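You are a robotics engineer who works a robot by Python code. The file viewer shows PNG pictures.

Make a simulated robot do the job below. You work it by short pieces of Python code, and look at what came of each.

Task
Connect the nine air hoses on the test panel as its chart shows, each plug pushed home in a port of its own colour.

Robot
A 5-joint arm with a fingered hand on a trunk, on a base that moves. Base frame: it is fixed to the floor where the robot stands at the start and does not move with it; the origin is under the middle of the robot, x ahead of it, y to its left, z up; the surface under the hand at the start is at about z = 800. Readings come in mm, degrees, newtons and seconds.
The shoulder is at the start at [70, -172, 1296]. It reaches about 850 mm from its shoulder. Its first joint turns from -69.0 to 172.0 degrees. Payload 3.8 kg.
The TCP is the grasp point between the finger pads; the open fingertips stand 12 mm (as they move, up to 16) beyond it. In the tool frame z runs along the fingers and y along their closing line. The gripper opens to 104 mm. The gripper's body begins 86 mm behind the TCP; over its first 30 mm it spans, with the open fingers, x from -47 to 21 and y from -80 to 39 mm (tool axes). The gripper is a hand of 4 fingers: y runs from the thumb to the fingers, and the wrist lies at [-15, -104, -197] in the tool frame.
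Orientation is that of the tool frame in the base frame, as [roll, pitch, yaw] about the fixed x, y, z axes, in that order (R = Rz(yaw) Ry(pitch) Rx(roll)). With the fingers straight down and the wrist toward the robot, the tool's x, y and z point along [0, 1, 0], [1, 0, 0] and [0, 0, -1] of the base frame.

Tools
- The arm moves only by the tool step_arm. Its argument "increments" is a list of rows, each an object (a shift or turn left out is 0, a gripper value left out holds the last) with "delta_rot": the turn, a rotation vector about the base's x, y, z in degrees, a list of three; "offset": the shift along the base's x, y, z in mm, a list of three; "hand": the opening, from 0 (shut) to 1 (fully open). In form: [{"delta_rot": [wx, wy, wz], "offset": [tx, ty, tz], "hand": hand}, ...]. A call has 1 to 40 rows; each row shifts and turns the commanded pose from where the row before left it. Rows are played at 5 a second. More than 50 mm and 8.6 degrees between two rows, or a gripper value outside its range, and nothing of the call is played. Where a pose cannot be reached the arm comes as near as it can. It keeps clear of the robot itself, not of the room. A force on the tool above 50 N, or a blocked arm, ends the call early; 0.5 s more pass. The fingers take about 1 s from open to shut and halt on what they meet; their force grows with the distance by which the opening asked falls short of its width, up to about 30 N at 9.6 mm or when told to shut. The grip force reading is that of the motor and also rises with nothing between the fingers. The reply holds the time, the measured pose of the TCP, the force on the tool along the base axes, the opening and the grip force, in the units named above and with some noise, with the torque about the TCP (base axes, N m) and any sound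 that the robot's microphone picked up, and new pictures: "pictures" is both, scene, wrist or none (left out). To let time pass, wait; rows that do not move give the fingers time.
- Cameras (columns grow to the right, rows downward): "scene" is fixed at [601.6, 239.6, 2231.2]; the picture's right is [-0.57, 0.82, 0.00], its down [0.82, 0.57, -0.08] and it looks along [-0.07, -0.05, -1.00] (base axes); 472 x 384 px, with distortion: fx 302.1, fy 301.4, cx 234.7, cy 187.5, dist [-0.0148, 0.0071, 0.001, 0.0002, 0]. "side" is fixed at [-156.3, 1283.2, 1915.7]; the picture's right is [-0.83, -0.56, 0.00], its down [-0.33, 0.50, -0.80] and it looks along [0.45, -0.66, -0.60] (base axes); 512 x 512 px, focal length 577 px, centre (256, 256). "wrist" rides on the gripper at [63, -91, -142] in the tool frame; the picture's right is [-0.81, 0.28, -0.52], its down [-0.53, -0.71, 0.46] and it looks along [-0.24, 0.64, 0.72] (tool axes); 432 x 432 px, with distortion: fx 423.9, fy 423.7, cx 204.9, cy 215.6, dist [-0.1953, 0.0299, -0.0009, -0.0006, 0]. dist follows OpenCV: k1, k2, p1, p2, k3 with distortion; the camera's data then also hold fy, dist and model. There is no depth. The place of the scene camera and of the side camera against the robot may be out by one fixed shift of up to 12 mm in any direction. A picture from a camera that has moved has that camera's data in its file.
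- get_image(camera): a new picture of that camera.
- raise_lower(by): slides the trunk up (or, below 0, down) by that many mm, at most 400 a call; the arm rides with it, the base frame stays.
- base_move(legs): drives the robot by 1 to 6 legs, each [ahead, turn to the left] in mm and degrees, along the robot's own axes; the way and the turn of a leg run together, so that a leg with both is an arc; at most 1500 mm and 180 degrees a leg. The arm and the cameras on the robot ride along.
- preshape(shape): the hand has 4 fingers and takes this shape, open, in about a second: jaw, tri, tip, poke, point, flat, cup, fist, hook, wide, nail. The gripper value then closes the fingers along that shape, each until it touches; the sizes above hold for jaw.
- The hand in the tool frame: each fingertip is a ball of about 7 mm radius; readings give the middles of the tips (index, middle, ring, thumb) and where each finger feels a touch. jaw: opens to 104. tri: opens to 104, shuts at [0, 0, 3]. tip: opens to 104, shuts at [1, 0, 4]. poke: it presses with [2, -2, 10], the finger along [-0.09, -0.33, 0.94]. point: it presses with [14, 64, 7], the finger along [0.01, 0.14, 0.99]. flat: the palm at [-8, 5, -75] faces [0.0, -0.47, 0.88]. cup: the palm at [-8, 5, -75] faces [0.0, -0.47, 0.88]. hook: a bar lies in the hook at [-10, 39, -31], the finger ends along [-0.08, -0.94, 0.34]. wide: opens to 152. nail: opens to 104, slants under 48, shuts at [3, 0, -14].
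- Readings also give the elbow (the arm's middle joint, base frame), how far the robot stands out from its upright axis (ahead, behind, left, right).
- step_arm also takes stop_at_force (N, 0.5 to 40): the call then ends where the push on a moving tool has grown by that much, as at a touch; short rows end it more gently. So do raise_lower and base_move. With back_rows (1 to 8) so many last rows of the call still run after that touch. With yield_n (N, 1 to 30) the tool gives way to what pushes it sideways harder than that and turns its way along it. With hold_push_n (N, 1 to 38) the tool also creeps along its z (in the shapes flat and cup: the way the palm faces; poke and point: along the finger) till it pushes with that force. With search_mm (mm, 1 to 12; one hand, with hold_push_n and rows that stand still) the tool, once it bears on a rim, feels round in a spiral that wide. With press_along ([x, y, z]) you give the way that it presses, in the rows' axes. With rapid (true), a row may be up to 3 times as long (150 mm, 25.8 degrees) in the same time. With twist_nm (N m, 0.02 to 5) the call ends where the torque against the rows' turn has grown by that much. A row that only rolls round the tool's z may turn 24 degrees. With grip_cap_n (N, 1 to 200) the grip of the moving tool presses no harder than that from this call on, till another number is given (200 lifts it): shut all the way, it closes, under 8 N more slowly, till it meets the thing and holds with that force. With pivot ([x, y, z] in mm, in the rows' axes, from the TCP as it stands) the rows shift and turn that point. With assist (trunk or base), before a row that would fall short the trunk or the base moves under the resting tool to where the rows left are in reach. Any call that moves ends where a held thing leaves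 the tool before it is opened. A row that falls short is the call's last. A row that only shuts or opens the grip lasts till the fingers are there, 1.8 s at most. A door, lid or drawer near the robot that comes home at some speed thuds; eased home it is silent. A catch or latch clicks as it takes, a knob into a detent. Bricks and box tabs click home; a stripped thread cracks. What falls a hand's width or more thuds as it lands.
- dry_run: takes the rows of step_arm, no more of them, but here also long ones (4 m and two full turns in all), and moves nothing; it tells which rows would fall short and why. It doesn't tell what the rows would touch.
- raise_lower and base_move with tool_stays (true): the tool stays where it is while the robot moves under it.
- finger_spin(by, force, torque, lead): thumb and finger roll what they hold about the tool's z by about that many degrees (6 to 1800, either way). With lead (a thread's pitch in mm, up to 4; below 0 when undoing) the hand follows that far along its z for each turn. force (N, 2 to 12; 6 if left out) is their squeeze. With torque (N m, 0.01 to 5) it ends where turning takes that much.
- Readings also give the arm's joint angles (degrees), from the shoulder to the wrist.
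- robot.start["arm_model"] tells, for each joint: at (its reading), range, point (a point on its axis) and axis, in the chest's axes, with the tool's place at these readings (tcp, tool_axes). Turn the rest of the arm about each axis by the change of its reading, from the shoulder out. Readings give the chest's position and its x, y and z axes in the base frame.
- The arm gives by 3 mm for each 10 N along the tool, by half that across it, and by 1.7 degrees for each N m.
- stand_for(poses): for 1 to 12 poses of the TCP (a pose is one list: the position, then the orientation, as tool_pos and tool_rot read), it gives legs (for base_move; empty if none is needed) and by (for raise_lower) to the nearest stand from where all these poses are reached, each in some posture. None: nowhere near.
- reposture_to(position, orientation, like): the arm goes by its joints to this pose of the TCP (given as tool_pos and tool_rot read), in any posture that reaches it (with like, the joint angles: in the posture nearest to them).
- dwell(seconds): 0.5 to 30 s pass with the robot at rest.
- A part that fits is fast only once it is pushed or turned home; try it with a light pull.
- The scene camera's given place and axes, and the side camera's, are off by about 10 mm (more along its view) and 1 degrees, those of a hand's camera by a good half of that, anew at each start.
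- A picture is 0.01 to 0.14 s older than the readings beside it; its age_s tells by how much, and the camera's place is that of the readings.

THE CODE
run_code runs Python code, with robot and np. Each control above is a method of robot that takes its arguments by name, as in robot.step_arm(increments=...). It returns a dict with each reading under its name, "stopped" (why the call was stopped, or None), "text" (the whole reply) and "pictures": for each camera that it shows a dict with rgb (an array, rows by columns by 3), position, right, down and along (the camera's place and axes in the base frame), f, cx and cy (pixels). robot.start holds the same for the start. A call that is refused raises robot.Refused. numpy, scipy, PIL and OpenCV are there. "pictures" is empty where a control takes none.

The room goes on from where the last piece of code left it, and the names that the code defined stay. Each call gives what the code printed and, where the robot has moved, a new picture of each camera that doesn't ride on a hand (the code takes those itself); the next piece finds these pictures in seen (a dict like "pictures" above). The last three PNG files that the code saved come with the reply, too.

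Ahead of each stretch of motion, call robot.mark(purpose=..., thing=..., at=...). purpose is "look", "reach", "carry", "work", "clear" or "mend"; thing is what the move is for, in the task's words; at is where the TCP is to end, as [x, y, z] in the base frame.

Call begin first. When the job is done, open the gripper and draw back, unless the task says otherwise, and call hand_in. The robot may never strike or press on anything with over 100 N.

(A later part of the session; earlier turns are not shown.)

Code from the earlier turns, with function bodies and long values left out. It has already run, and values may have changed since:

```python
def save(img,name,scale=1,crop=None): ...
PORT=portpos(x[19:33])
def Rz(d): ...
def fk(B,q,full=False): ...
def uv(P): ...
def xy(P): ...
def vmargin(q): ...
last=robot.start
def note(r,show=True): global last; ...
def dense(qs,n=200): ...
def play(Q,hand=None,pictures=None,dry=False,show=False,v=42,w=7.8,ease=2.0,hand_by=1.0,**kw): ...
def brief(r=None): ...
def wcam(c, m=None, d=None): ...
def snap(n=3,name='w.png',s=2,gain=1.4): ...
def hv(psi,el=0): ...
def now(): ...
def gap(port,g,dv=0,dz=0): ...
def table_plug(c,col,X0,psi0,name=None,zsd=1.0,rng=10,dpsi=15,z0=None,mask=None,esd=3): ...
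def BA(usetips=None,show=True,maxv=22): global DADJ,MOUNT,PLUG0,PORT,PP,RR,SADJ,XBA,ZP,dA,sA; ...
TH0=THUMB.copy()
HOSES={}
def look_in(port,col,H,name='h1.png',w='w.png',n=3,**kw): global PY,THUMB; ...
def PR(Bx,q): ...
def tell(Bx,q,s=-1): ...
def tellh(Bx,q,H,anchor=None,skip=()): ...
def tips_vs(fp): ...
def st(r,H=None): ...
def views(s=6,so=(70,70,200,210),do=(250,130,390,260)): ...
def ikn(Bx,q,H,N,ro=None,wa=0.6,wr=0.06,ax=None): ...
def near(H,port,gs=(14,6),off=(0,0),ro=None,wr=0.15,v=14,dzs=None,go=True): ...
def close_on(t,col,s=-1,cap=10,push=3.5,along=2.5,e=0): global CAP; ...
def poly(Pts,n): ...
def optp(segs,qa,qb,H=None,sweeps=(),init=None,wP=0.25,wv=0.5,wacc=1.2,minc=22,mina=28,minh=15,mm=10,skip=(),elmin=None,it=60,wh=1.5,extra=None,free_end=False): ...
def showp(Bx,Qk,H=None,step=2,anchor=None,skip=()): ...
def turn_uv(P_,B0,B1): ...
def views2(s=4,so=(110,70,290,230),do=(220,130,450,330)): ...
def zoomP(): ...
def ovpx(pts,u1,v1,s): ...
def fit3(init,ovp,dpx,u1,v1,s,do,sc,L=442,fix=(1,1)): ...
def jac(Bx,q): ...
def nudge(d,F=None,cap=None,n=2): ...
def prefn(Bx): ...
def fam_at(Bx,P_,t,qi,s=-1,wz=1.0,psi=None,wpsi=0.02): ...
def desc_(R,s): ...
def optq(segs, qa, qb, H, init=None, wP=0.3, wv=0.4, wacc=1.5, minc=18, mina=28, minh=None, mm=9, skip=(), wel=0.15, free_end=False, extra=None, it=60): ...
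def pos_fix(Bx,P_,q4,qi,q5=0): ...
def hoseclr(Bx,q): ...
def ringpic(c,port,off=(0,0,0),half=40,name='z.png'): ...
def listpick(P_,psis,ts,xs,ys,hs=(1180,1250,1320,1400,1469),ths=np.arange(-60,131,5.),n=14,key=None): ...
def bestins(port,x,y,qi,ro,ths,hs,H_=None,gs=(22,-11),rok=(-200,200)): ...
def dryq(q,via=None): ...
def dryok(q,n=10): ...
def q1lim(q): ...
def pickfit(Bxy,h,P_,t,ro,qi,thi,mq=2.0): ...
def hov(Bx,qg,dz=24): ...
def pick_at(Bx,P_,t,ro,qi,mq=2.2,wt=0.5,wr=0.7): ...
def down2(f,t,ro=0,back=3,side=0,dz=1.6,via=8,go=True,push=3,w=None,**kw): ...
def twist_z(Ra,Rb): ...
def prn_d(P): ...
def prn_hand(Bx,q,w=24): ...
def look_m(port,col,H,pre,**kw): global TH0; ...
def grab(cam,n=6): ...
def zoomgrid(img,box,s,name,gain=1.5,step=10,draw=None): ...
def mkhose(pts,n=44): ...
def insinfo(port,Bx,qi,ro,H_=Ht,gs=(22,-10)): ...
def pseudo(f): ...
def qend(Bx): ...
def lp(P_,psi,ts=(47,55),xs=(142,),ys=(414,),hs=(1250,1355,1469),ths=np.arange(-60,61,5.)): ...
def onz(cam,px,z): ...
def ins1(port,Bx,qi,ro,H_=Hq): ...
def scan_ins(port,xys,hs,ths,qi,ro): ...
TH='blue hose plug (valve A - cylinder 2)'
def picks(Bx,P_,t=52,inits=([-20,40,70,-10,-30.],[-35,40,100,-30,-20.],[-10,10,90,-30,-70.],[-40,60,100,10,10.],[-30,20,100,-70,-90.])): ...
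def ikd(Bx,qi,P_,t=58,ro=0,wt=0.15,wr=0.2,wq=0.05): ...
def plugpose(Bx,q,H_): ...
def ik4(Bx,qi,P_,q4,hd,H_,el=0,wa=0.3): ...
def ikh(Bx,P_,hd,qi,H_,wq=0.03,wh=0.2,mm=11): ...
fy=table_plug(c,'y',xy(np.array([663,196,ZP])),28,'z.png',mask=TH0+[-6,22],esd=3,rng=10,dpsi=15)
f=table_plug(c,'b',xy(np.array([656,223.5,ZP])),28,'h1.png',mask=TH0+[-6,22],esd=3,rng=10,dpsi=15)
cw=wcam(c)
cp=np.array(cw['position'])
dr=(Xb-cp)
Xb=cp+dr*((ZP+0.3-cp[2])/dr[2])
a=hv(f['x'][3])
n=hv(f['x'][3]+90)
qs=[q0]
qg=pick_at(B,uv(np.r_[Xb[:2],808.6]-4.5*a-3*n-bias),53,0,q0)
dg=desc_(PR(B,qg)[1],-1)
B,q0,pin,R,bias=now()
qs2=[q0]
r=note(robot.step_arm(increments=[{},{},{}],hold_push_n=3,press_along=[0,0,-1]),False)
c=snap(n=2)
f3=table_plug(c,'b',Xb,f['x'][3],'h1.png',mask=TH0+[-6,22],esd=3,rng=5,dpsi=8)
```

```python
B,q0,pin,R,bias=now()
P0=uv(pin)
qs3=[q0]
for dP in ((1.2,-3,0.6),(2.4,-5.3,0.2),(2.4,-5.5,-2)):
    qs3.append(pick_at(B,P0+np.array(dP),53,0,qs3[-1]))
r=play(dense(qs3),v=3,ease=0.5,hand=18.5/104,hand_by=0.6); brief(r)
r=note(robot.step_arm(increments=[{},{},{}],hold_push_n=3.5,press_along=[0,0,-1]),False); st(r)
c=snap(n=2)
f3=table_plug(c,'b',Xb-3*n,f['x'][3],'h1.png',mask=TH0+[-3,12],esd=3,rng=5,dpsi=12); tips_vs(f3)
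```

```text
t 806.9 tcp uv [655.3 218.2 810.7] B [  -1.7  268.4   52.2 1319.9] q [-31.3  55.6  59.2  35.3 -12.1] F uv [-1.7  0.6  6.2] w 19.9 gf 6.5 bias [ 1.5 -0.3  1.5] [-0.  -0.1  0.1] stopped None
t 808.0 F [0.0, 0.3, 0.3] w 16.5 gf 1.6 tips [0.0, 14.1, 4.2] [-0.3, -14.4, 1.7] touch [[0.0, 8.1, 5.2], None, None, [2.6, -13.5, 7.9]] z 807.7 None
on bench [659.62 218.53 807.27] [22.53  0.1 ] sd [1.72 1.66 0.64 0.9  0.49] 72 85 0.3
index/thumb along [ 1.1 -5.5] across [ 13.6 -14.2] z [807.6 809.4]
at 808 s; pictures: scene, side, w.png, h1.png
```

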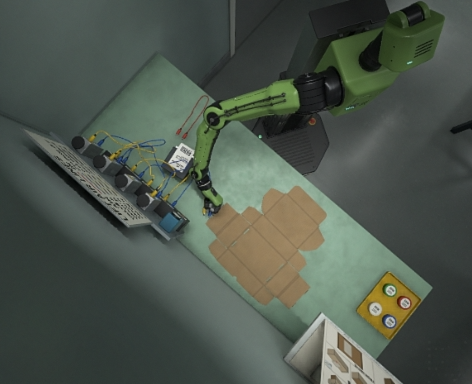

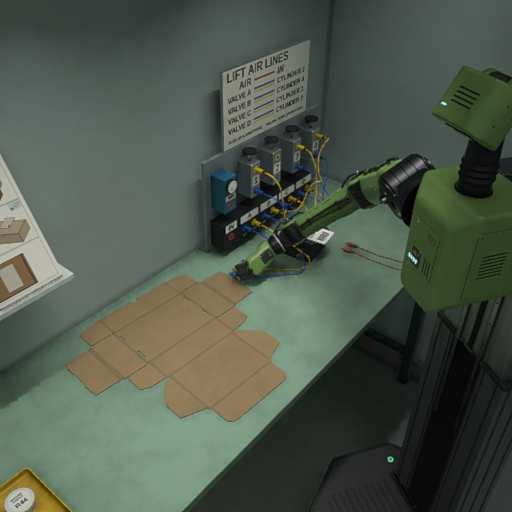

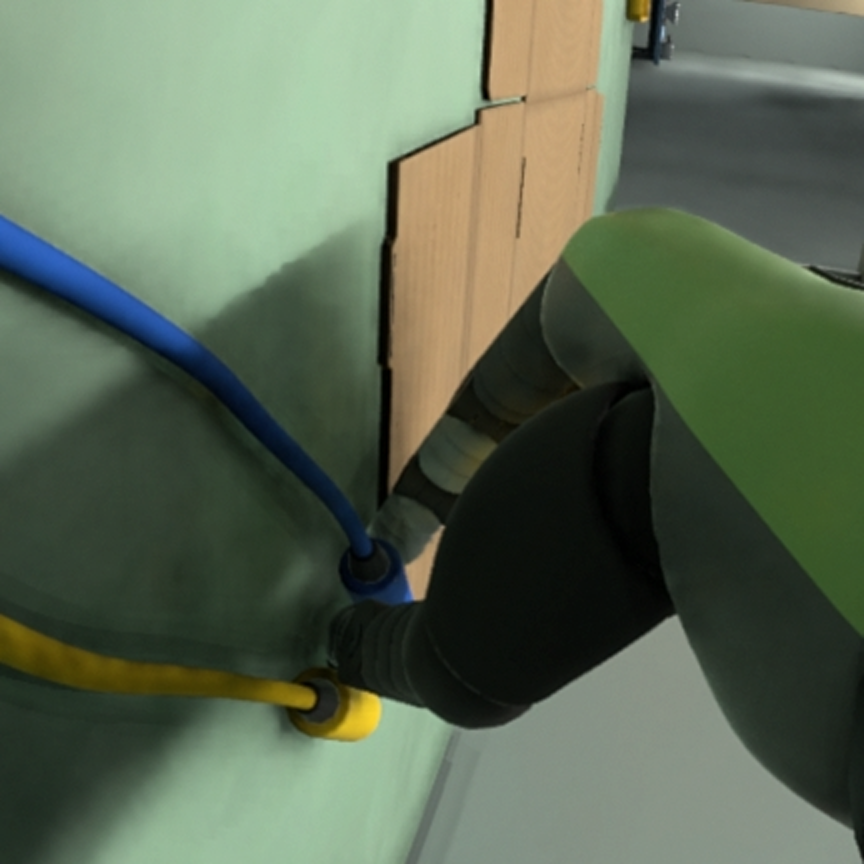

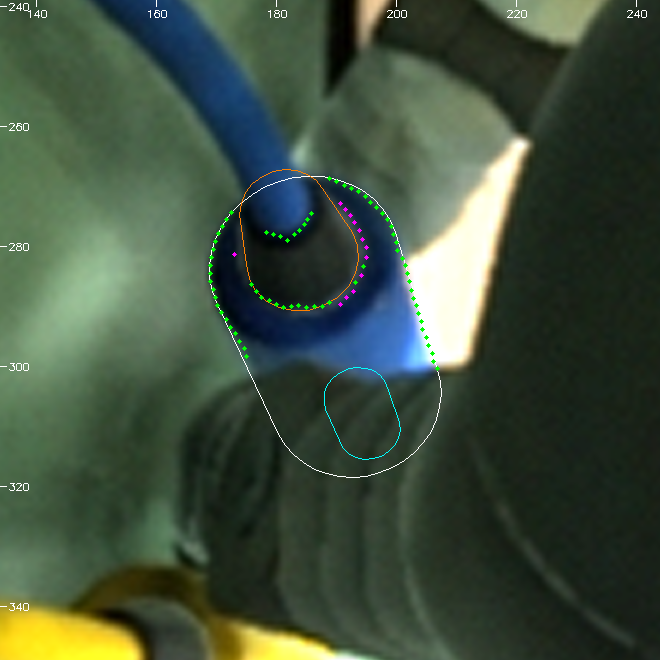

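```python
H=close_on(53,'b',along=2.5,e=4,push=5)
print(H)
```

```text
t 809.5 F [0.5, 0.5, 4.6] w 12.5 gf 10.6 tips [1.5, 12.0, 4.2] [-0.2, -12.0, 2.3] touch [[1.3, 9.1, 6.7], None, None, [0.8, -6.4, 2.1]] z 808.1 [1.  0.5]
in hand [-0.67  0.74  5.65 53.16  6.72] sd [0.4  0.56 0.93 0.46 0.91] 58 71 0.27
rings {}
plug centre from the tips middle: along 2.8, outward 0.4; tips apart 24.1 w 12.5 gf 10.6 [[1.3, 9.1, 6.7], None, None, [0.8, -6.4, 2.1]]
   e from the tips -1.2
{'s': -1, 'X': array([-0.67,  0.74,  5.65]), 'a': array([-0.6 ,  0.12,  0.79]), 't': np.float64(53.15772082432373), 'e': np.float64(6.724932250963667)}
at 810 s; pictures: scene, side, w.png, h1.png
```

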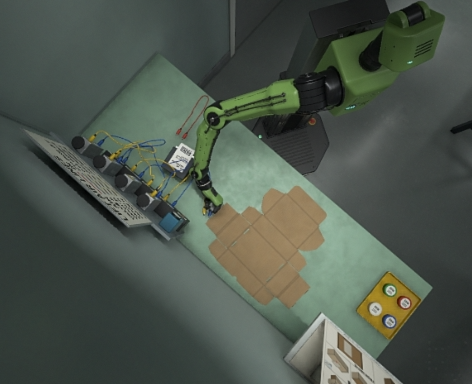

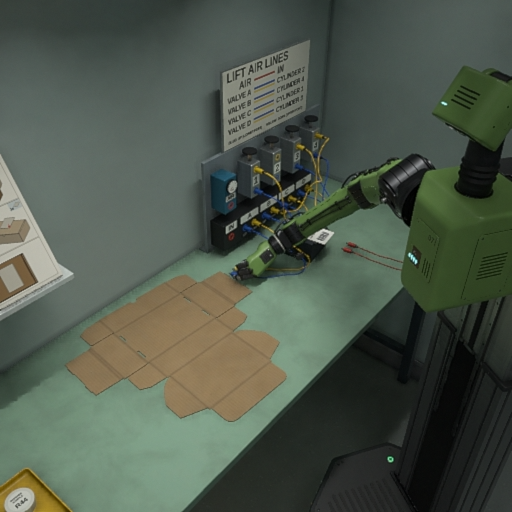

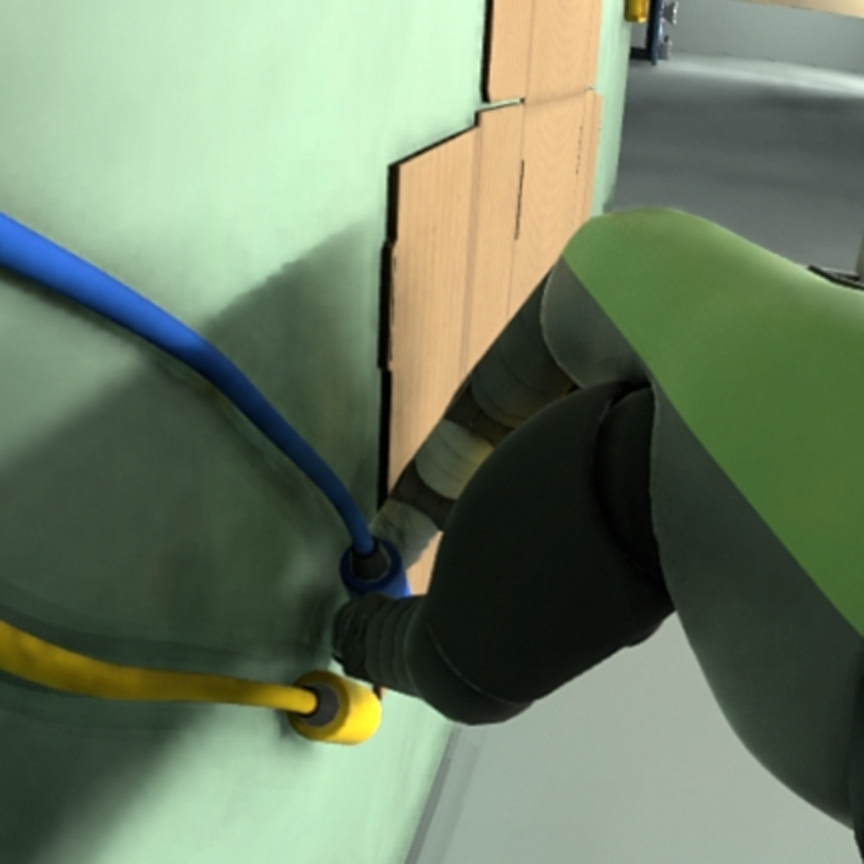

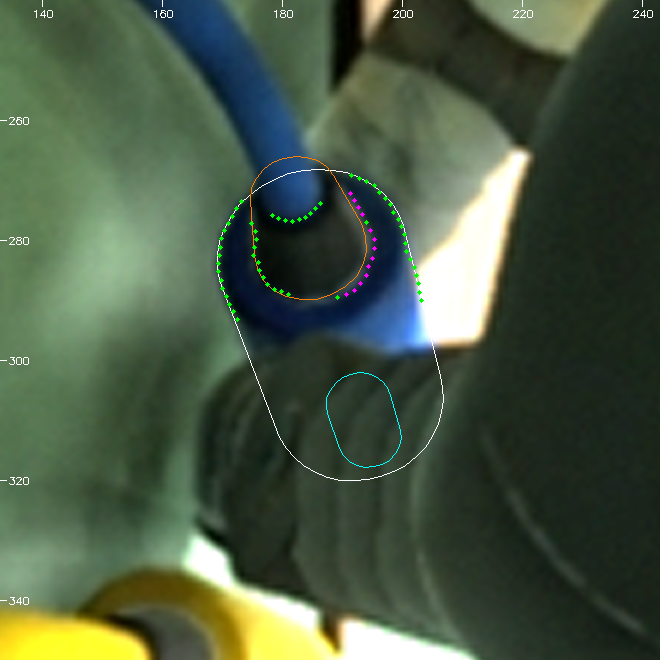

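```python
B,q0,pin,R,bias=now()
HOSES.pop('b4',None)
Bh=B.copy(); Bh[3]=1480
insinfo('2b',Bh,[-18,53,42,-40,-72],-85,H_=H,gs=(24,6,-10))
qb=ikn(Bh,np.array([-22,53,52,-42,-70.]),H,gap('2b',30),ro=-85,wr=0.01)
qs=[q0,np.array([-34,54,78,0,-26.])]
for P_,hd in (((635,150,975),2),((590,70,1003),-2),((585,-15,1003),-5),((630,-72,994),-3)):
    qs.append(ikh(Bh,np.array(P_,float),hd,qs[-1]+np.array([0,0,0,-15,-10]),H,wq=0.05,mm=9))
qs.append(qb)
for q in qs: print(tellh(Bh,q,H,PORT['Ab']),'m %.0f'%vmargin(q[None])[0],hoseclr(Bh,q))
```

```text
2b [  -0.  267.   52. 1480.] [697. -89. 988.] hd -1 el -2 roll -70 q [-43.  60.  59. -26. -35.] [24, 158, -2] {} m 23 {'y2': (-2, 5, [640.0, 11.0, 991.0])} {'face': 40.1}
   2b [  -0.  267.   52. 1480.] [715. -89. 987.] hd -0 el -1 roll -67 q [-39.  60.  53. -19. -36.] [6, 144, 0] {} m 27 {'y2': (0, 1, [648.0, 14.0, 1013.0])} {'face': 21.8}
   2b [  -0.  267.   52. 1480.] [731. -89. 987.] hd 0 el 0 roll -71 q [-30.  57.  46. -21. -47.] [-10, 129, 6] {'cyl2_hand': 27} m 36 {'b3': (9, 5, [680.0, 22.0, 982.0]), 'y2': (7, 1, [648.0, 14.0, 1013.0])} {'1b': 28.5, 'face': 5.7}
[660. 219. 965.] hd 25 el -0 roll 0 q [-31.  55.  59.  35. -12.] [78, 139, 80] {} L 254 bend 92 az 158 m 35 {}
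[646. 231. 946.] hd 21 el -1 roll -21 q [-34.  54.  78.   0. -26.] [98, 176, 85] {} L 265 bend 98 az 141 m 32 {}
[635. 150. 975.] hd 3 el -3 roll -46 q [-40.  59.  93. -41. -23.] [86, 210, 85] {} L 228 bend 126 az 97 m 26 {}
[ 590.   70. 1003.] hd -2 el -4 roll -70 q [-47.  59. 100. -65. -32.] [111, 249, 59] {} L 237 bend 145 az 41 m 19 {}
[ 585.  -15. 1003.] hd -5 el -7 roll -88 q [-47.  56.  91. -69. -45.] [85, 216, 40] {} L 231 bend 150 az -11 m 19 {}
[630. -72. 994.] hd -3 el -11 roll -82 q [-42.  55.  74. -59. -59.] [73, 173, 25] {} L 203 bend 141 az -40 m 24 {}
[691. -89. 988.] hd -1 el -2 roll -71 q [-44.  60.  61. -28. -34.] [30, 162, -5] {} L 168 bend 120 az -18 m 22 {'y2': (-4, 5, [639.0, 10.0, 987.0])}
at 810 s; pictures: none, as the robot has not moved
```

```python
import time
print(brief(last))
B,q,pin,R,bias=now(); print(B,q,pin,bias)
print(H)
print(np.round(qs,1)); print(Bh, qb)
pseudo(play); pseudo(dense); pseudo(near)
```

```text
t 809.5 tcp uv [654.4 216.4 811.1] B [  -0.1  267.2   52.2 1321.4] q [-31.2  55.4  59.   35.4 -12.3] F uv [0.4 0.5 4.6] w 12.5 gf 10.6 bias [-0.7 -0.2  1.4] [ 0.1 -0.2 -0. ] stopped None
None
[  -0.1   267.2    52.17 1321.4 ] [-31.2  55.4  59.   35.4 -12.3] [675.66 151.72 807.18] [-0.49 -0.11  0.95]
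{'s': -1, 'X': array([-0.67,  0.74,  5.65]), 'a': array([-0.6 ,  0.12,  0.79]), 't': np.float64(53.15772082432373), 'e': np.float64(6.724932250963667)}
[[-31.2  55.4  59.   35.4 -12.3]
 [-34.   54.   78.    0.  -26. ]
 [-40.2  59.2  93.1 -41.1 -23. ]
 [-46.6  59.4 100.3 -65.4 -32.4]
 [-47.3  56.4  91.2 -69.5 -44.8]
 [-41.8  54.9  73.7 -59.1 -59. ]
 [-44.   60.4  60.6 -27.8 -34.4]]
[  -0.1   267.2    52.17 1480.  ] [-44.03  60.35  60.58 -27.8  -34.4 ]
-- play
getB last ()1 =>B timed B, Q v, w ease ()5 =>Qr vfk np tile B len Qr ()1 1 build_tuple ()2 Qr ()2 unpack_seque =>p, R =>_ fk B, Q 0 subscr ()2 unpack_seque =>p0 =>R0 None =>hands
hand jif_none
HAND 0 subscr =>h0 range len Qr ()1 ()1 get_iter i swap build_list swap get_iter for_iter =>i h0 hand h0 - min 1 i 1 + len Qr ()1 hand_by * / ()2 * + list_append jump_backwar end_for =>hands =>i
rows_from list zip p, R ()2 ()1 p0 R0 hands ()4 =>rows
len rows ()1 40 bool(<=) jif_false rows jump_forward rows_from list zip p, R ()2 ()1 None None -1 build_slice subscr None None 2 build_slice subscr None None -1 build_slice subscr p0 R0 ()3 =>big
robot dry_run big ('increments',) ()1 'text' subscr =>t
dry jif_true t startswith 'every' ()1 jif_true
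print len rows ()1 'rows;' t split '\n' ()1 0 subscr ()3
dry jif_true RuntimeError 'dry run failed' ()1 raise_vararg
return_const
int np ceil len rows ()1 40 / ()1 ()1 =>n int np ceil len rows ()1 n / ()1 ()1 =>m
range n ()1 get_iter for_iter =>i
dict kw ()1 =>a
pictures jif_false i n 1 - bool(==) jif_false pictures a 'pictures' store_subscr
note robot step_arm () 'increments' rows i m * i 1 + m * slice build_map a dict_merge ()1 show ()2 =>r
r 'stopped' subscr jif_true jump_backwar print 'STOPPED' r 'stopped' subscr ()2 jump_forward
end_for
hand jif_none hand HAND 0 store_subscr
r return_value
swap
swap =>i reraise
-- dense
np array qs float ()2 =>qs np r_ 0 np cumsum np linalg norm np diff qs 0 ('axis',) ()2 build_list (1, 1, 0.7, 0.5, 0.3) list_extend * 1 ('axis',) ()2 0.8 ** 1e-06 + ()1 build_tuple subscr =>d
len qs ()1 2 bool(>) jif_false PchipInterpolator d, qs ()2 np linspace 0 d -1 subscr n ()3 ()1 return_value qs 0 subscr np outer np linspace 0 1 n ()3 qs 1 subscr qs 0 subscr - ()2 + return_value
-- near
now ()0 unpack_seque =>B, q0 =>pin, R0 =>bias, q0 build_list =>qs
enumerate gs ()1 get_iter for_iter unpack_seque =>i =>g qs append ikn B, qs -1 subscr H gap port g off 0 subscr off 1 subscr dzs jif_false dzs, i subscr jump_forward 0 + ()4 bias - ro, wr ('wr',) ()6 ()1 print tellh B, qs -1 subscr H ()3 ()1 jump_backwar end_for
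go jif_false play dense qs 60 ()2 v CAP 1.5 ('v', 'grip_cap_n', 'e ()4 =>r brief ()0 st r H ()2 return_const return_const
at 810 s; pictures: none, as the robot has not moved
```

```python
pseudo(ikn); pseudo(tellh); pseudo(insinfo); pseudo(gap)
print(HOSES.keys())
for ro in (-60,-70,-80,-85,-90,-100):
    for init in ([-18,53,42,-40,-72],[-44,60,61,-28,-34]):
        qq=np.array(init,float)
        print('ro',ro,init)
        for g in (45,24,10,-9):
            qq=ikn(Bh,qq,H,gap('2b',g),ro=ro,wr=0.03)
            print('  ',g,tellh(Bh,qq,H))
```

```text
-- ikn
ax jif_not_none hv YAW ()1 jump_forward ax =>ax np array q float ()2 =>q0_
Bx H N ax q0_ ro wa wr build_tuple <code object res_ at 0 make_functio set_function =>res_
least_squares res_ np clip q0_ QR None None build_slice 0 build_tuple subscr 5 + QR None None build_slice 1 build_tuple subscr 5 - ()3 QR None None build_slice 0 build_tuple subscr 4 + QR None None build_slice 1 build_tuple subscr 4 - build_tuple ('bounds',) ()3 x return_value
-- tellh
fk Bx, q ()2 None 2 slice unpack_seque =>p, R p, R H 'X' subscr @ + =>X uv R, H 'a' subscr @ ()1 =>a fields Bx None subscr q None subscr skip, H ()4 =>F '' =>s
anchor jif_none
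X, R H 'a' subscr @ 24 * - =>rear xy anchor ()1 rear - =>d np linalg norm d ()1 =>L, R T d @ L / =>d np cross H 'a' subscr build_list (0, 1, 0) list_extend ()2 =>n, n np sign n 0 subscr ()1 *= =>n ' L %.0f bend %.0f az  L np degrees np arccos d unary_negati H 'a' subscr @ ()1 ()1 np degrees np arctan2 d, n @ d 1 subscr ()2 ()1 build_tuple % =>s
clear Bx, q True ()3 items ()0 get_iter k v swap build_map swap get_iter for_iter unpack_seque =>k =>v v 30 bool(<) jif_true jump_backwar k v map_add jump_backwar end_for =>cl =>k =>v
uv X ()1 round 0 ()1 format_simpl ' hd ' np degrees np arctan2 a 1 subscr a 0 subscr ()2 ()1 '.0f' format_with_ ' el ' np degrees np arcsin a 2 subscr ()1 ()1 '.0f' format_with_ ' roll ' np degrees np arcsin R (2, 1) subscr ()1 ()1 '.0f' format_with_ ' q ' q round 0 ()1 format_simpl ' ' F None 3 slice get_iter v swap build_list swap get_iter for_iter =>v round float v 0 subscr ()1 ()1 list_append jump_backwar end_for swap =>v format_simpl ' ' cl format_simpl build_string s + return_value
swap
swap =>v =>k reraise
swap
swap =>v reraise
-- insinfo
np array qi float ()2 =>q
gs get_iter for_iter =>g
ikn Bx, q H_ gap port, g ()2 ro 0.01 ('ro', 'wr') ()6 =>q
print '  ' port np round Bx ()1 tellh Bx, q H_ ()3 'm %.0f' vmargin q None subscr ()1 0 subscr % hoseclr Bx, q ()2 plugclr Bx, q ()2 ()7 jump_backwar
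end_for return_const
-- gap
PORT port subscr xy g unary_negati dv, dz build_list ()1 + return_value
dict_keys(['3b', 'b2', 'y1', 'b3', 'y2', 'y3', 'y4'])
ro -60 [-18, 53, 42, -40, -72]
   45 [676. -88. 988.] hd -2 el -3 roll -73 q [-47.  61.  65. -32. -33.] [45, 174, -2] {}
   24 [697. -89. 988.] hd -1 el -2 roll -69 q [-43.  60.  59. -25. -34.] [24, 158, -2] {}
   10 [711. -89. 987.] hd -0 el -1 roll -67 q [-40.  60.  54. -20. -34.] [10, 147, 0] {}
   -9 [730. -89. 987.] hd 0 el 0 roll -54 q [-38.  60.  45.  -3. -27.] [-9, 137, 12] {'cyl2_hand': 29}
ro -60 [-44, 60, 61, -28, -34]
   45 [676. -88. 988.] hd -2 el -3 roll -72 q [-47.  61.  65. -31. -32.] [45, 174, -2] {}
   24 [697. -89. 988.] hd -1 el -2 roll -69 q [-43.  60.  59. -25. -34.] [24, 158, -2] {}
   10 [711. -89. 987.] hd -0 el -1 roll -67 q [-40.  60.  54. -20. -34.] [10, 147, 0] {}
   -9 [730. -89. 987.] hd 0 el 0 roll -54 q [-38.  60.  45.  -3. -27.] [-9, 137, 12] {'cyl2_hand': 29}
ro -70 [-18, 53, 42, -40, -72]
   45 [676. -88. 988.] hd -2 el -3 roll -73 q [-47.  61.  65. -32. -33.] [45, 174, -2] {}
   24 [697. -89. 988.] hd -1 el -2 roll -70 q [-43.  60.  59. -26. -34.] [24, 158, -2] {}
   10 [711. -89. 987.] hd -0 el -1 roll -68 q [-40.  60.  54. -21. -36.] [10, 147, -1] {}
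   -9 [730. -89. 987.] hd 0 el 0 roll -71 q [-31.  57.  46. -20. -46.] [-9, 130, 6] {'cyl2_hand': 28}
ro -70 [-44, 60, 61, -28, -34]
   45 [676. -88. 988.] hd -2 el -3 roll -73 q [-47.  61.  65. -32. -33.] [45, 174, -2] {}
   24 [697. -89. 988.] hd -1 el -2 roll -70 q [-43.  60.  59. -26. -34.] [24, 158, -2] {}
   10 [711. -89. 987.] hd -0 el -1 roll -68 q [-40.  60.  54. -21. -36.] [10, 147, -1] {}
   -9 [730. -89. 987.] hd 0 el 0 roll -71 q [-31.  57.  46. -20. -46.] [-9, 130, 6] {'cyl2_hand': 28}
ro -80 [-18, 53, 42, -40, -72]
   45 [676. -88. 988.] hd -2 el -3 roll -73 q [-47.  61.  65. -32. -33.] [45, 174, -3] {}
   24 [697. -89. 988.] hd -1 el -2 roll -70 q [-43.  60.  59. -26. -35.] [24, 158, -2] {}
   10 [711. -89. 987.] hd -0 el -1 roll -68 q [-39.  59.  54. -22. -37.] [10, 147, -2] {}
   -9 [730. -89. 987.] hd -0 el -0 roll -72 q [-30.  57.  46. -21. -47.] [-9, 130, 6] {'cyl2_hand': 28}
ro -80 [-44, 60, 61, -28, -34]
   45 [676. -88. 988.] hd -2 el -3 roll -73 q [-47.  61.  65. -32. -33.] [45, 174, -2] {}
   24 [697. -89. 988.] hd -1 el -2 roll -70 q [-43.  60.  59. -26. -35.] [24, 158, -2] {}
   10 [711. -89. 987.] hd -0 el -1 roll -68 q [-39.  59.  54. -22. -37.] [10, 147, -2] {}
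   -9 [730. -89. 987.] hd -0 el -0 roll -72 q [-30.  57.  46. -21. -47.] [-9, 130, 6] {'cyl2_hand': 28}
ro -85 [-18, 53, 42, -40, -72]
   45 [676. -88. 988.] hd -2 el -3 roll -73 q [-47.  61.  65. -32. -34.] [45, 174, -3] {}
   24 [697. -89. 988.] hd -1 el -2 roll -71 q [-43.  60.  59. -26. -35.] [24, 158, -2] {}
   10 [711. -89. 987.] hd -0 el -1 roll -69 q [-39.  59.  54. -22. -37.] [10, 147, -2] {}
   -9 [730. -89. 987.] hd -0 el -0 roll -72 q [-30.  57.  46. -21. -47.] [-9, 129, 6] {'cyl2_hand': 28}
ro -85 [-44, 60, 61, -28, -34]
   45 [676. -88. 988.] hd -2 el -3 roll -73 q [-47.  61.  65. -32. -33.] [45, 174, -3] {}
   24 [697. -89. 988.] hd -1 el -2 roll -71 q [-43.  60.  59. -26. -35.] [24, 158, -2] {}
   10 [711. -89. 987.] hd -0 el -1 roll -69 q [-39.  59.  54. -22. -37.] [10, 147, -2] {}
   -9 [730. -89. 987.] hd -0 el -0 roll -72 q [-30.  57.  46. -21. -47.] [-9, 129, 6] {'cyl2_hand': 28}
ro -90 [-18, 53, 42, -40, -72]
   45 [676. -88. 988.] hd -2 el -3 roll -73 q [-47.  61.  65. -32. -34.] [45, 174, -3] {}
   24 [697. -89. 988.] hd -1 el -2 roll -71 q [-43.  60.  59. -26. -35.] [24, 158, -2] {}
   10 [711. -89. 987.] hd -0 el -1 roll -69 q [-39.  59.  54. -23. -38.] [10, 147, -2] {}
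   -9 [730. -89. 987.] hd -0 el -0 roll -72 q [-30.  57.  46. -22. -48.] [-9, 129, 6] {'cyl2_hand': 28}
ro -90 [-44, 60, 61, -28, -34]
   45 [676. -88. 988.] hd -2 el -3 roll -73 q [-47.  61.  65. -32. -33.] [45, 174, -3] {}
   24 [697. -89. 988.] hd -1 el -2 roll -71 q [-43.  60.  59. -26. -35.] [24, 158, -2] {}
   10 [711. -89. 987.] hd -0 el -1 roll -69 q [-39.  59.  54. -23. -38.] [10, 147, -2] {}
   -9 [730. -89. 987.] hd -0 el -0 roll -72 q [-30.  57.  46. -22. -48.] [-9, 129, 6] {'cyl2_hand': 28}
ro -100 [-18, 53, 42, -40, -72]
   45 [676. -88. 988.] hd -2 el -3 roll -74 q [-46.  61.  65. -32. -34.] [45, 174, -3] {}
   24 [697. -89. 988.] hd -1 el -2 roll -71 q [-42.  60.  59. -27. -36.] [24, 157, -2] {}
   10 [711. -89. 987.] hd -0 el -1 roll -70 q [-38.  59.  54. -23. -39.] [10, 146, -3] {}
   -9 [730. -89. 987.] hd -0 el -0 roll -73 q [-30.  57.  46. -22. -49.] [-9, 129, 6] {'cyl2_hand': 28}
ro -100 [-44, 60, 61, -28, -34]
   45 [676. -88. 988.] hd -2 el -3 roll -73 q [-47.  61.  65. -32. -34.] [45, 174, -3] {}
   24 [697. -89. 988.] hd -1 el -2 roll -71 q [-42.  60.  59. -27. -36.] [24, 157, -2] {}
   10 [711. -89. 987.] hd -0 el -1 roll -70 q [-38.  59.  54. -23. -39.] [10, 146, -3] {}
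   -9 [730. -89. 987.] hd -0 el -0 roll -73 q [-30.  57.  46. -22. -49.] [-9, 129, 6] {'cyl2_hand': 28}
at 810 s; pictures: none, as the robot has not moved
```

```python
pseudo(ik4); pseudo(ikh)
ancA=uv(PORT['Ab'])-[20,0,0]
for k in qs: print(tellh(Bh,k,H,ancA))
```

```text
-- ik4
Bx H_ P_ el hd q4 wa build_tuple <code object res_ at 0 make_functio set_function =>res_
lsq res_ np r_ qi None 3 slice qi 4 subscr build_tuple subscr ()2 x =>x np r_ x None 3 slice q4 x 3 subscr build_tuple subscr return_value
-- ikh
Bx H_ P_ hd mm qi wh wq build_tuple <code object res_ at 0 make_functio set_function =>res_
lsq res_ np array qi float ()2 ()2 x return_value
[660. 219. 965.] hd 25 el -0 roll 0 q [-31.  55.  59.  35. -12.] [78, 139, 80] {} L 186 bend 96 az 149
[646. 231. 946.] hd 21 el -1 roll -21 q [-34.  54.  78.   0. -26.] [98, 176, 85] {} L 195 bend 102 az 134
[635. 150. 975.] hd 3 el -3 roll -46 q [-40.  59.  93. -41. -23.] [86, 210, 85] {} L 172 bend 132 az 77
[ 590.   70. 1003.] hd -2 el -4 roll -70 q [-47.  59. 100. -65. -32.] [111, 249, 59] {} L 207 bend 144 az 13
[ 585.  -15. 1003.] hd -5 el -7 roll -88 q [-47.  56.  91. -69. -45.] [85, 216, 40] {} L 229 bend 138 az -35
[630. -72. 994.] hd -3 el -11 roll -82 q [-42.  55.  74. -59. -59.] [73, 173, 25] {} L 226 bend 125 az -58
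[691. -89. 988.] hd -1 el -2 roll -71 q [-44.  60.  61. -28. -34.] [30, 162, -5] {} L 209 bend 106 az -35
at 810 s; pictures: none, as the robot has not moved
```

```python
from scipy.optimize import least_squares as _ls
def ikfix(Bx,qi,Puv,q4,q5,H_):
    def r(x):
        p,R_=fk(Bx,np.r_[x,q4,q5])[:2]
        return uv(p+R_@H_['X'])-np.array(Puv,float)
    x=_ls(r,np.array(qi[:3],float)).x
    return np.r_[x,q4,q5]
k2=ikfix(Bh,qs[2],(635,150,975),-38,-25,H)
k3=ikfix(Bh,qs[3],(598,70,1003),-58,-32,H)
k4=ikfix(Bh,qs[4],(595,-15,1003),-60,-38,H)
k5=ikfix(Bh,qs[5],(635,-76,995),-46,-37,H)
qb=ikn(Bh,qb,H,gap('2b',26),ro=-72,wr=0.03)
qs2=[q,np.array(qs[1]),k2,k3,k4,k5,qb]
Q=dense(qs2,60)
for k in Q[::4]: print(tellh(Bh,k,H,ancA),'m %.0f'%vmargin(k[None])[0],hoseclr(Bh,k))
print(tellh(Bh,Q[-1],H,ancA))
```

```text
[660. 219. 965.] hd 25 el -0 roll 0 q [-31.  55.  59.  35. -12.] [78, 139, 80] {} L 186 bend 96 az 149 m 35 {}
[657. 232. 957.] hd 25 el 1 roll -7 q [-32.  54.  66.  24. -19.] [86, 148, 85] {} L 193 bend 95 az 146 m 34 {}
[653. 237. 951.] hd 24 el 1 roll -14 q [-33.  54.  72.  13. -24.] [93, 160, 85] {} L 196 bend 96 az 141 m 33 {}
[647. 232. 946.] hd 22 el -1 roll -21 q [-34.  54.  77.   2. -26.] [97, 174, 85] {} L 195 bend 101 az 135 m 32 {}
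[642. 218. 946.] hd 17 el -3 roll -27 q [-35.  55.  82. -10. -26.] [95, 186, 85] {} L 189 bend 109 az 127 m 31 {}
[642. 193. 955.] hd 13 el -4 roll -35 q [-38.  57.  87. -22. -25.] [85, 194, 85] {} L 178 bend 117 az 111 m 28 {}
[639. 165. 969.] hd 9 el -4 roll -44 q [-41.  60.  91. -33. -25.] [82, 204, 85] {} L 171 bend 125 az 90 m 25 {}
[628. 133. 981.] hd 6 el -4 roll -52 q [-44.  62.  95. -43. -26.] [93, 218, 85] {} L 174 bend 134 az 66 m 22 {}
[610.  97. 996.] hd 5 el -5 roll -63 q [-49.  63.  99. -53. -29.] [105, 237, 73] {} L 189 bend 141 az 38 m 17 {}
[ 597.   64. 1003.] hd 6 el -7 roll -72 q [-53.  64. 100. -58. -33.] [108, 249, 52] {} L 203 bend 145 az 16 m 13 {}
[ 595.  -13. 1003.] hd 1 el -8 roll -83 q [-55.  62.  93. -60. -38.] [89, 221, 30] {} L 223 bend 141 az -27 m 11 {}
[ 612.  -51. 1002.] hd -1 el -7 roll -85 q [-54.  62.  85. -55. -38.] [86, 203, 28] {} L 228 bend 131 az -39 m 12 {}
[633. -74. 995.] hd -1 el -7 roll -83 q [-53.  61.  78. -47. -37.] [80, 193, 23] {} L 226 bend 124 az -42 m 13 {}
[653. -91. 993.] hd -1 el -5 roll -80 q [-51.  61.  71. -39. -36.] [68, 191, 18] {} L 227 bend 117 az -43 m 15 {}
[677. -94. 990.] hd -1 el -4 roll -75 q [-47.  61.  64. -32. -35.] [45, 174, 3] {} L 218 bend 110 az -39 m 19 {'y2': (3, 5, [637.0, 10.0, 983.0])}
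[695. -89. 988.] hd -1 el -2 roll -70 q [-43.  60.  59. -26. -34.] [26, 159, -3] {} L 207 bend 105 az -34
at 810 s; pictures: none, as the robot has not moved
```

```python
Pend=fk(Bh,qb)[0]
robot.mark(purpose='carry',thing=TH,at=[float(x) for x in Pend])
r=note(robot.raise_lower(by=float(1480-B[3])),False)
print(brief(r)); print(r['stopped'])
c=grab('wrist','w.png')
views(2)
```

```text
t 811.9 tcp uv [654.3 216.8 965.7] B [  -0.3  267.1   52.2 1481.3] q [-31.1  55.1  59.1  34.9 -12.3] F uv [-0.3  0.3 -0.8] w 8.9 gf 4.0 bias [ 0.2  0.3 -1.7] [-0.  0.  0.] stopped None
None
None
Traceback (most recent call last):
  File "code610", line 5, in <module>
    c=grab('wrist','w.png')
  File "code515", line 2, in grab
    ims=[robot.get_image(camera=cam) for _ in range(n)]
                                              ~~~~~^^^
TypeError: 'str' object cannot be interpreted as an integer
at 812 s; pictures: scene, side
```

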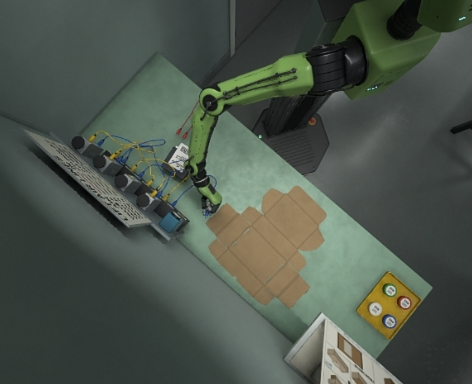

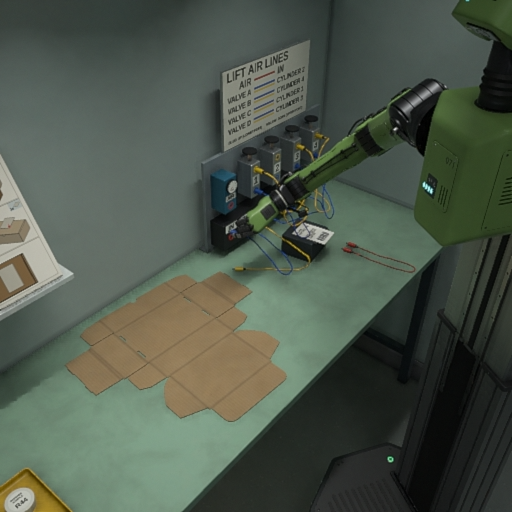

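```python
c=grab('wrist',2)
print(type(c), c.keys() if hasattr(c,'keys') else None)
save(c['rgb'],'w.png') if False else None
pseudo(save); pseudo(views); pseudo(close_on); pseudo(zoomgrid)
```

```text
<class 'numpy.ndarray'> None
-- save
img =>a
crop jif_none
crop unpack_seque =>x0, y0 =>x1, y1 a, y0 y1 build_slice x0, x1 build_slice build_tuple subscr =>a
cv2 resize np ascontiguousarray a ()1 None scale, scale cv2 INTER_CUBIC ('fx', 'fy', 'interpol ()5 =>a
Image fromarray a ()1 save name ()1 return_const
-- views
avg 'side' 4 ()2 =>S avg 'scene' 4 ()2 =>C
save np clip S 'rgb' subscr 1.6 * 0 255 ()3 astype np uint8 ()1 'sd.png' s, do ()4 save np clip C 'rgb' subscr 1.5 * 0 255 ()3 astype np uint8 ()1 'sc.png' s, so ()4 return_const
-- close_on
nomH s, t ()2 =>H, H 'X' subscr H 'a' subscr along 1 - * + H 'X' store_subscr withTE H, t e ()3 =>H
note robot step_arm 'hand' 0.0 build_map build_map build_map build_list push build_list (0, 0, -1) list_extend cap ('increments', 'hold_p ()4 False ()2 =>r st r, H ()2 14 store_global
look_in None col, H 4 4 6 (0,) 3.6 ('sx', 'st', 'se', 'dt ()8 return_value
-- zoomgrid
Image fromarray np clip img, gain * 0 255 ()3 astype np uint8 ()1 ()1 crop box ()1 resize box 2 subscr box 0 subscr - s * box 3 subscr box 1 subscr - s * build_tuple Image LANCZOS ()2 =>im
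ImageDraw Draw im ()1 =>d
range box 0 subscr step // 1 + step * box 2 subscr step ()3 get_iter for_iter =>x
d text x, box 0 subscr - 0.5 + s * 8 - 0 build_tuple str x ()1 'white' ('fill',) ()3
range box 1 subscr step // 1 + step * box 3 subscr step ()3 get_iter for_iter =>y
x, box 0 subscr - 0.5 + s * y, box 1 subscr - 0.5 + s * =>Y, X d ellipse X 1 - Y 1 - X 1 + Y 1 + build_tuple 'white' ('fill',) ()2 jump_backwar
end_for jump_backwar
end_for
range box 1 subscr step // 1 + step * box 3 subscr step ()3 get_iter for_iter =>y, d text 0 y, box 1 subscr - 0.5 + s * 5 - build_tuple str y ()1 'white' ('fill',) ()3 jump_backwar end_for
draw jif_false
draw get_iter for_iter unpack_seque =>pts, col
pts get_iter for_iter =>p
p 0 subscr box 0 subscr - 0.5 + s * p 1 subscr box 1 subscr - 0.5 + s * =>Y, X d ellipse X 2 - Y 2 - X 2 + Y 2 + build_tuple col ('fill',) ()2 jump_backwar
end_for jump_backwar
end_for
save np array im ()1 name ()2 return_const
at 813 s; pictures: none, as the robot has not moved
```

```python
save(np.clip(c*1.5,0,255).astype(np.uint8),'w.png',2)
views(5,so=(150,130,260,250),do=(200,180,340,300))
```

```text
at 813 s; pictures: w.png, sd.png, sc.png
```

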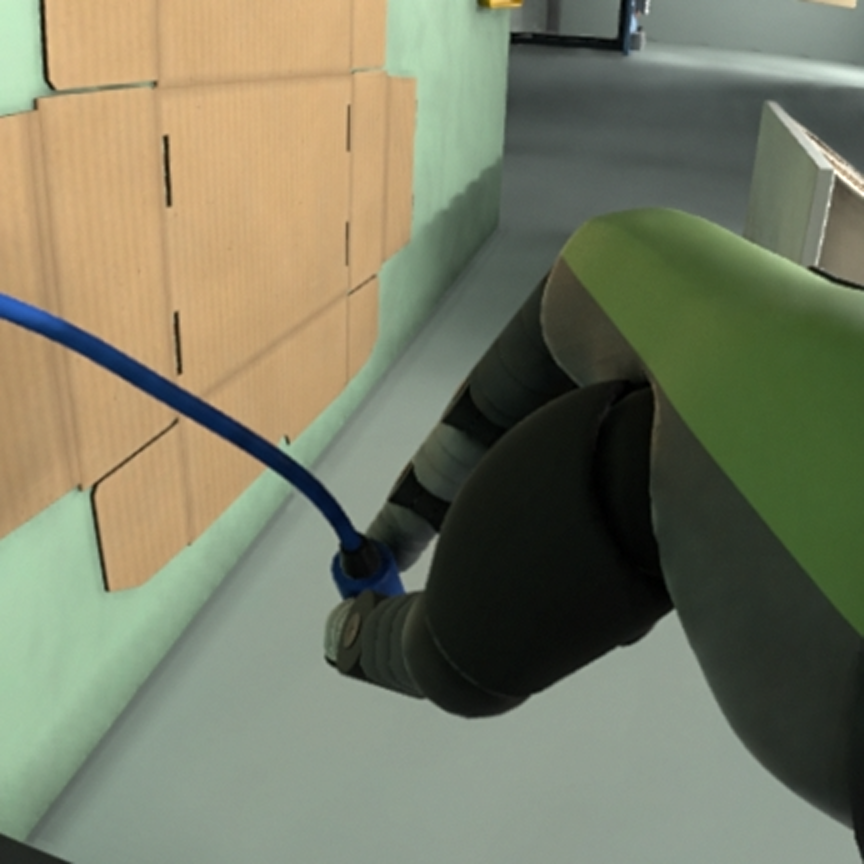

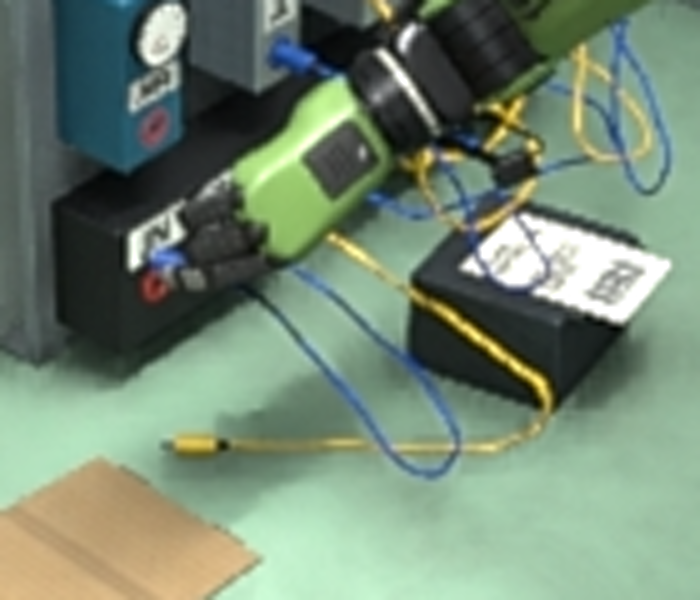

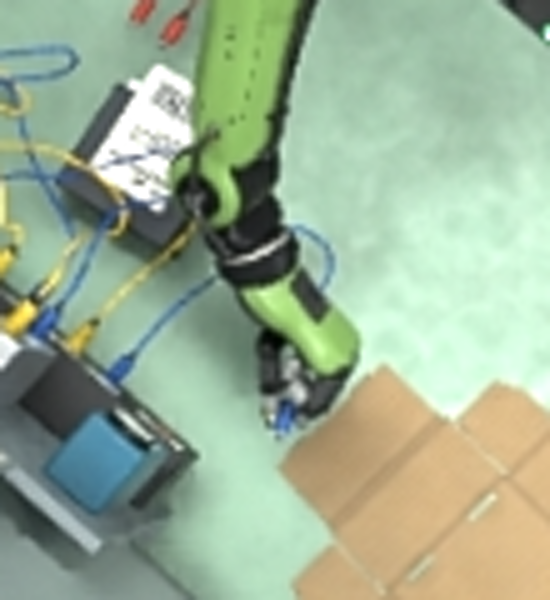

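```python
print(last['text'])
H2=look_in(None,'b',H,sx=4,st=6,se=6,dts=(0,),rng=3.6)
print(H2)
pseudo(look_in)
```

```text
time_s: 811.9
tool_pos: [672.4, 151.4, 965.7]
tool_rot: [180.0, 52.9, -167.4]
ft_force: [-0.3, 0.3, -0.8]
ft_torque: [0.03, -0.02, -0.02]
gripper_width: 8.9
grasp_force: 4.0
shape: tip
fingertips: [[1.5, 12.0, 4.2], [-8.6, -3.4, -56.4], [-25.0, -5.2, -64.3], [1.0, -12.8, 2.5]]
touch: [[1.2, 6.6, 5.2], -, -, [1.8, -7.1, 4.1]]
joint angles: [-31.1, 55.1, 0.0, 59.1, 0.0, 34.9, -12.3]
elbow: [350.6, -11.2, 1300.9]
trunk travel left (down, up): [-932.0, 8.0]
robot x, y, heading: [1.9, 269.8, 52.6]
stands out: [341.0, 272.0, 309.0, 645.0]
chest position: [-0.3, 267.1, 1481.3]
chest axes: [[0.6133, 0.7899, -0.0001], [-0.7899, 0.6133, 0.0006], [0.0005, -0.0003, 1.0]]
in hand [-0.09 -0.19  6.32 48.6   3.05] sd [0.47 0.54 0.99 0.74 1.15] 61 61 0.33
rings {}
plug centre from the tips middle: along 3.1, outward 1.0; tips apart 24.9 w 8.9 gf 4.0 [[1.2, 6.6, 5.2], None, None, [1.8, -7.1, 4.1]]
   e from the tips -2.2
{'s': -1, 'X': array([-0.09, -0.19,  6.32]), 'a': array([-0.66,  0.05,  0.75]), 't': np.float64(48.60436459432577), 'e': np.float64(3.0512795682994427)}
-- look_in
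snap n 1.6 w ('gain', 'name') ()3 =>c tool_cam c ()1 =>wt tipgeo ()0 unpack_seque =>ti, th proj wt, th ()2 proj wt np array build_list (0.3, -12, 3.3) list_extend ()1 ()2 - =>sh TH0 np clip sh -10 6 ()3 + 0 -1 build_list + store_global
last get 'touch' ()1 =>t_, t_ jif_false t_ 0 subscr jif_false t_ 3 subscr jif_false 0.7 t_ 0 subscr 1 subscr t_ 3 subscr 1 subscr + * 2 / jump_forward -0.5 store_global
hand_plug c, col H, name build_tuple build_map 'sy' 0.6 build_map kw dict_update dict_merge ()1 =>Hn TH0 store_global
find_rings c ()1 c 'rg' store_subscr print 'rings' c 'rg' subscr items ()0 get_iter k f swap build_map swap get_iter for_iter unpack_seque =>k, f f 'n' subscr 30 bool(>) jif_true jump_backwar k uv f 'X' subscr PORT k subscr - ()1 1 None slice round 1 ()1 tolist ()0 round float f 'rad' subscr ()1 2 ()2 f 'n' subscr build_tuple map_add jump_backwar end_for swap =>f =>k ()2
Hn jif_false
seat Hn ()1 th, ti - =>d print '   e from the tips %. np degrees np arctan2 d axT Hn 's' subscr Hn 't' subscr ()2 @ d 1 subscr unary_negati ()2 ()1 % ()1
port jif_false report port, Hn ()2
Hn return_value
swap
swap =>f =>k reraise
at 813 s; pictures: w.png, h1.png
```

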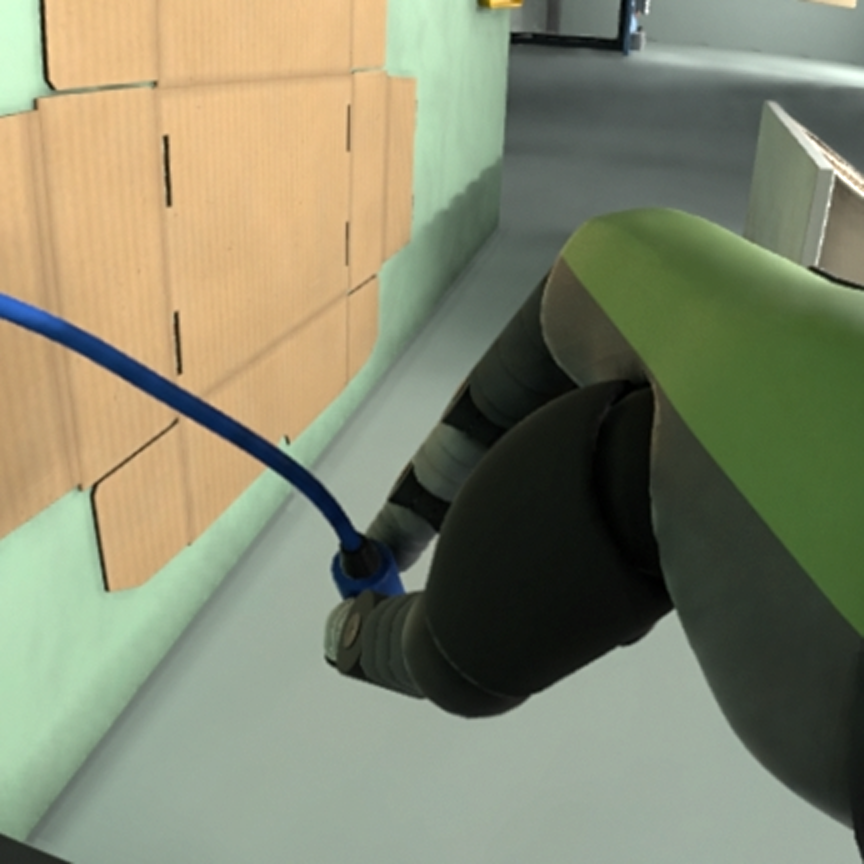

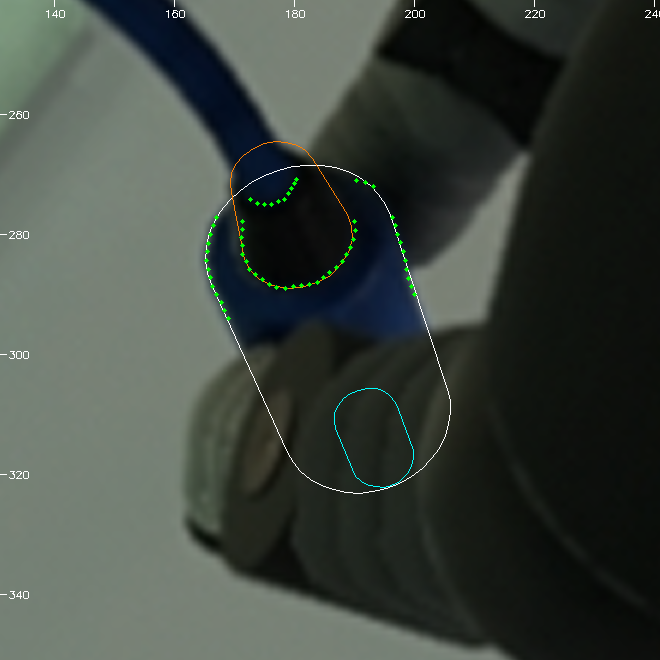

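```python
H=H2
B,q,pin,R,bias=now()
qb=ikn(B,qb,H,gap('2b',26),ro=-72,wr=0.03)
for g in (26,10,-9):
    qq=ikn(B,qb,H,gap('2b',g),ro=-72,wr=0.03); print(tellh(B,qq,H,ancA))
k5=ikfix(B,k5,(635,-76,995),(k4[3]+qb[3])/2-3,(k4[4]+qb[4])/2,H)
qs2=[q,np.array(qs[1]),k2,k3,k4,k5,qb]
Q=dense(qs2,60)
for k in Q[::5]: print(tellh(B,k,H,ancA),'m %.0f'%vmargin(k[None])[0],hoseclr(B,k))
```

```text
[695. -89. 987.] hd 0 el 0 roll -53 q [-52.  65.  57.  -6. -13.] [26, 158, 3] {} L 207 bend 105 az -17
[711. -89. 987.] hd 0 el 0 roll -42 q [-46.  64.  45.  11. -11.] [10, 143, 13] {} L 204 bend 100 az -7
[730. -89. 985.] hd -0 el 5 roll -42 q [-36.  60.  37.  13. -19.] [-9, 136, 20] {'cyl2_hand': 28} L 199 bend 92 az -7
[659. 218. 964.] hd 21 el 4 roll 0 q [-31.  55.  59.  35. -12.] [79, 141, 81] {} L 185 bend 98 az 149 m 35 {}
[656. 234. 954.] hd 22 el 6 roll -10 q [-32.  54.  68.  20. -21.] [89, 152, 85] {} L 194 bend 95 az 144 m 34 {}
[649. 233. 948.] hd 21 el 6 roll -19 q [-33.  54.  76.   5. -26.] [96, 170, 85] {} L 195 bend 99 az 136 m 33 {}
[642. 215. 947.] hd 16 el 3 roll -27 q [-36.  55.  82. -10. -26.] [94, 187, 85] {} L 187 bend 108 az 125 m 30 {}
[642. 180. 962.] hd 12 el 2 roll -39 q [-39.  58.  89. -26. -25.] [82, 198, 85] {} L 173 bend 118 az 102 m 27 {}
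[632. 141. 979.] hd 8 el 1 roll -50 q [-43.  61.  94. -41. -25.] [89, 215, 85] {} L 171 bend 127 az 73 m 23 {}
[608.  92. 999.] hd 8 el -0 roll -64 q [-49.  64.  99. -54. -29.] [106, 239, 71] {} L 190 bend 136 az 38 m 17 {}
[ 595.   31. 1004.] hd 8 el -3 roll -77 q [-54.  63.  97. -59. -36.] [98, 241, 29] {} L 209 bend 142 az 1 m 12 {}
[ 603.  -48. 1008.] hd 4 el -4 roll -85 q [-57.  63.  88. -57. -36.] [91, 212, 38] {} L 236 bend 134 az -35 m 9 {}
[628. -69. 999.] hd 6 el -4 roll -78 q [-60.  66.  81. -42. -28.] [88, 210, 26] {} L 229 bend 128 az -34 m 6 {}
[646. -88. 990.] hd 5 el -3 roll -70 q [-60.  67.  73. -28. -22.] [75, 200, 22] {} L 228 bend 122 az -33 m 6 {}
[672. -94. 987.] hd 2 el -2 roll -62 q [-57.  66.  64. -16. -17.] [50, 177, 12] {} L 220 bend 113 az -26 m 9 {}
at 813 s; pictures: none, as the robot has not moved
```

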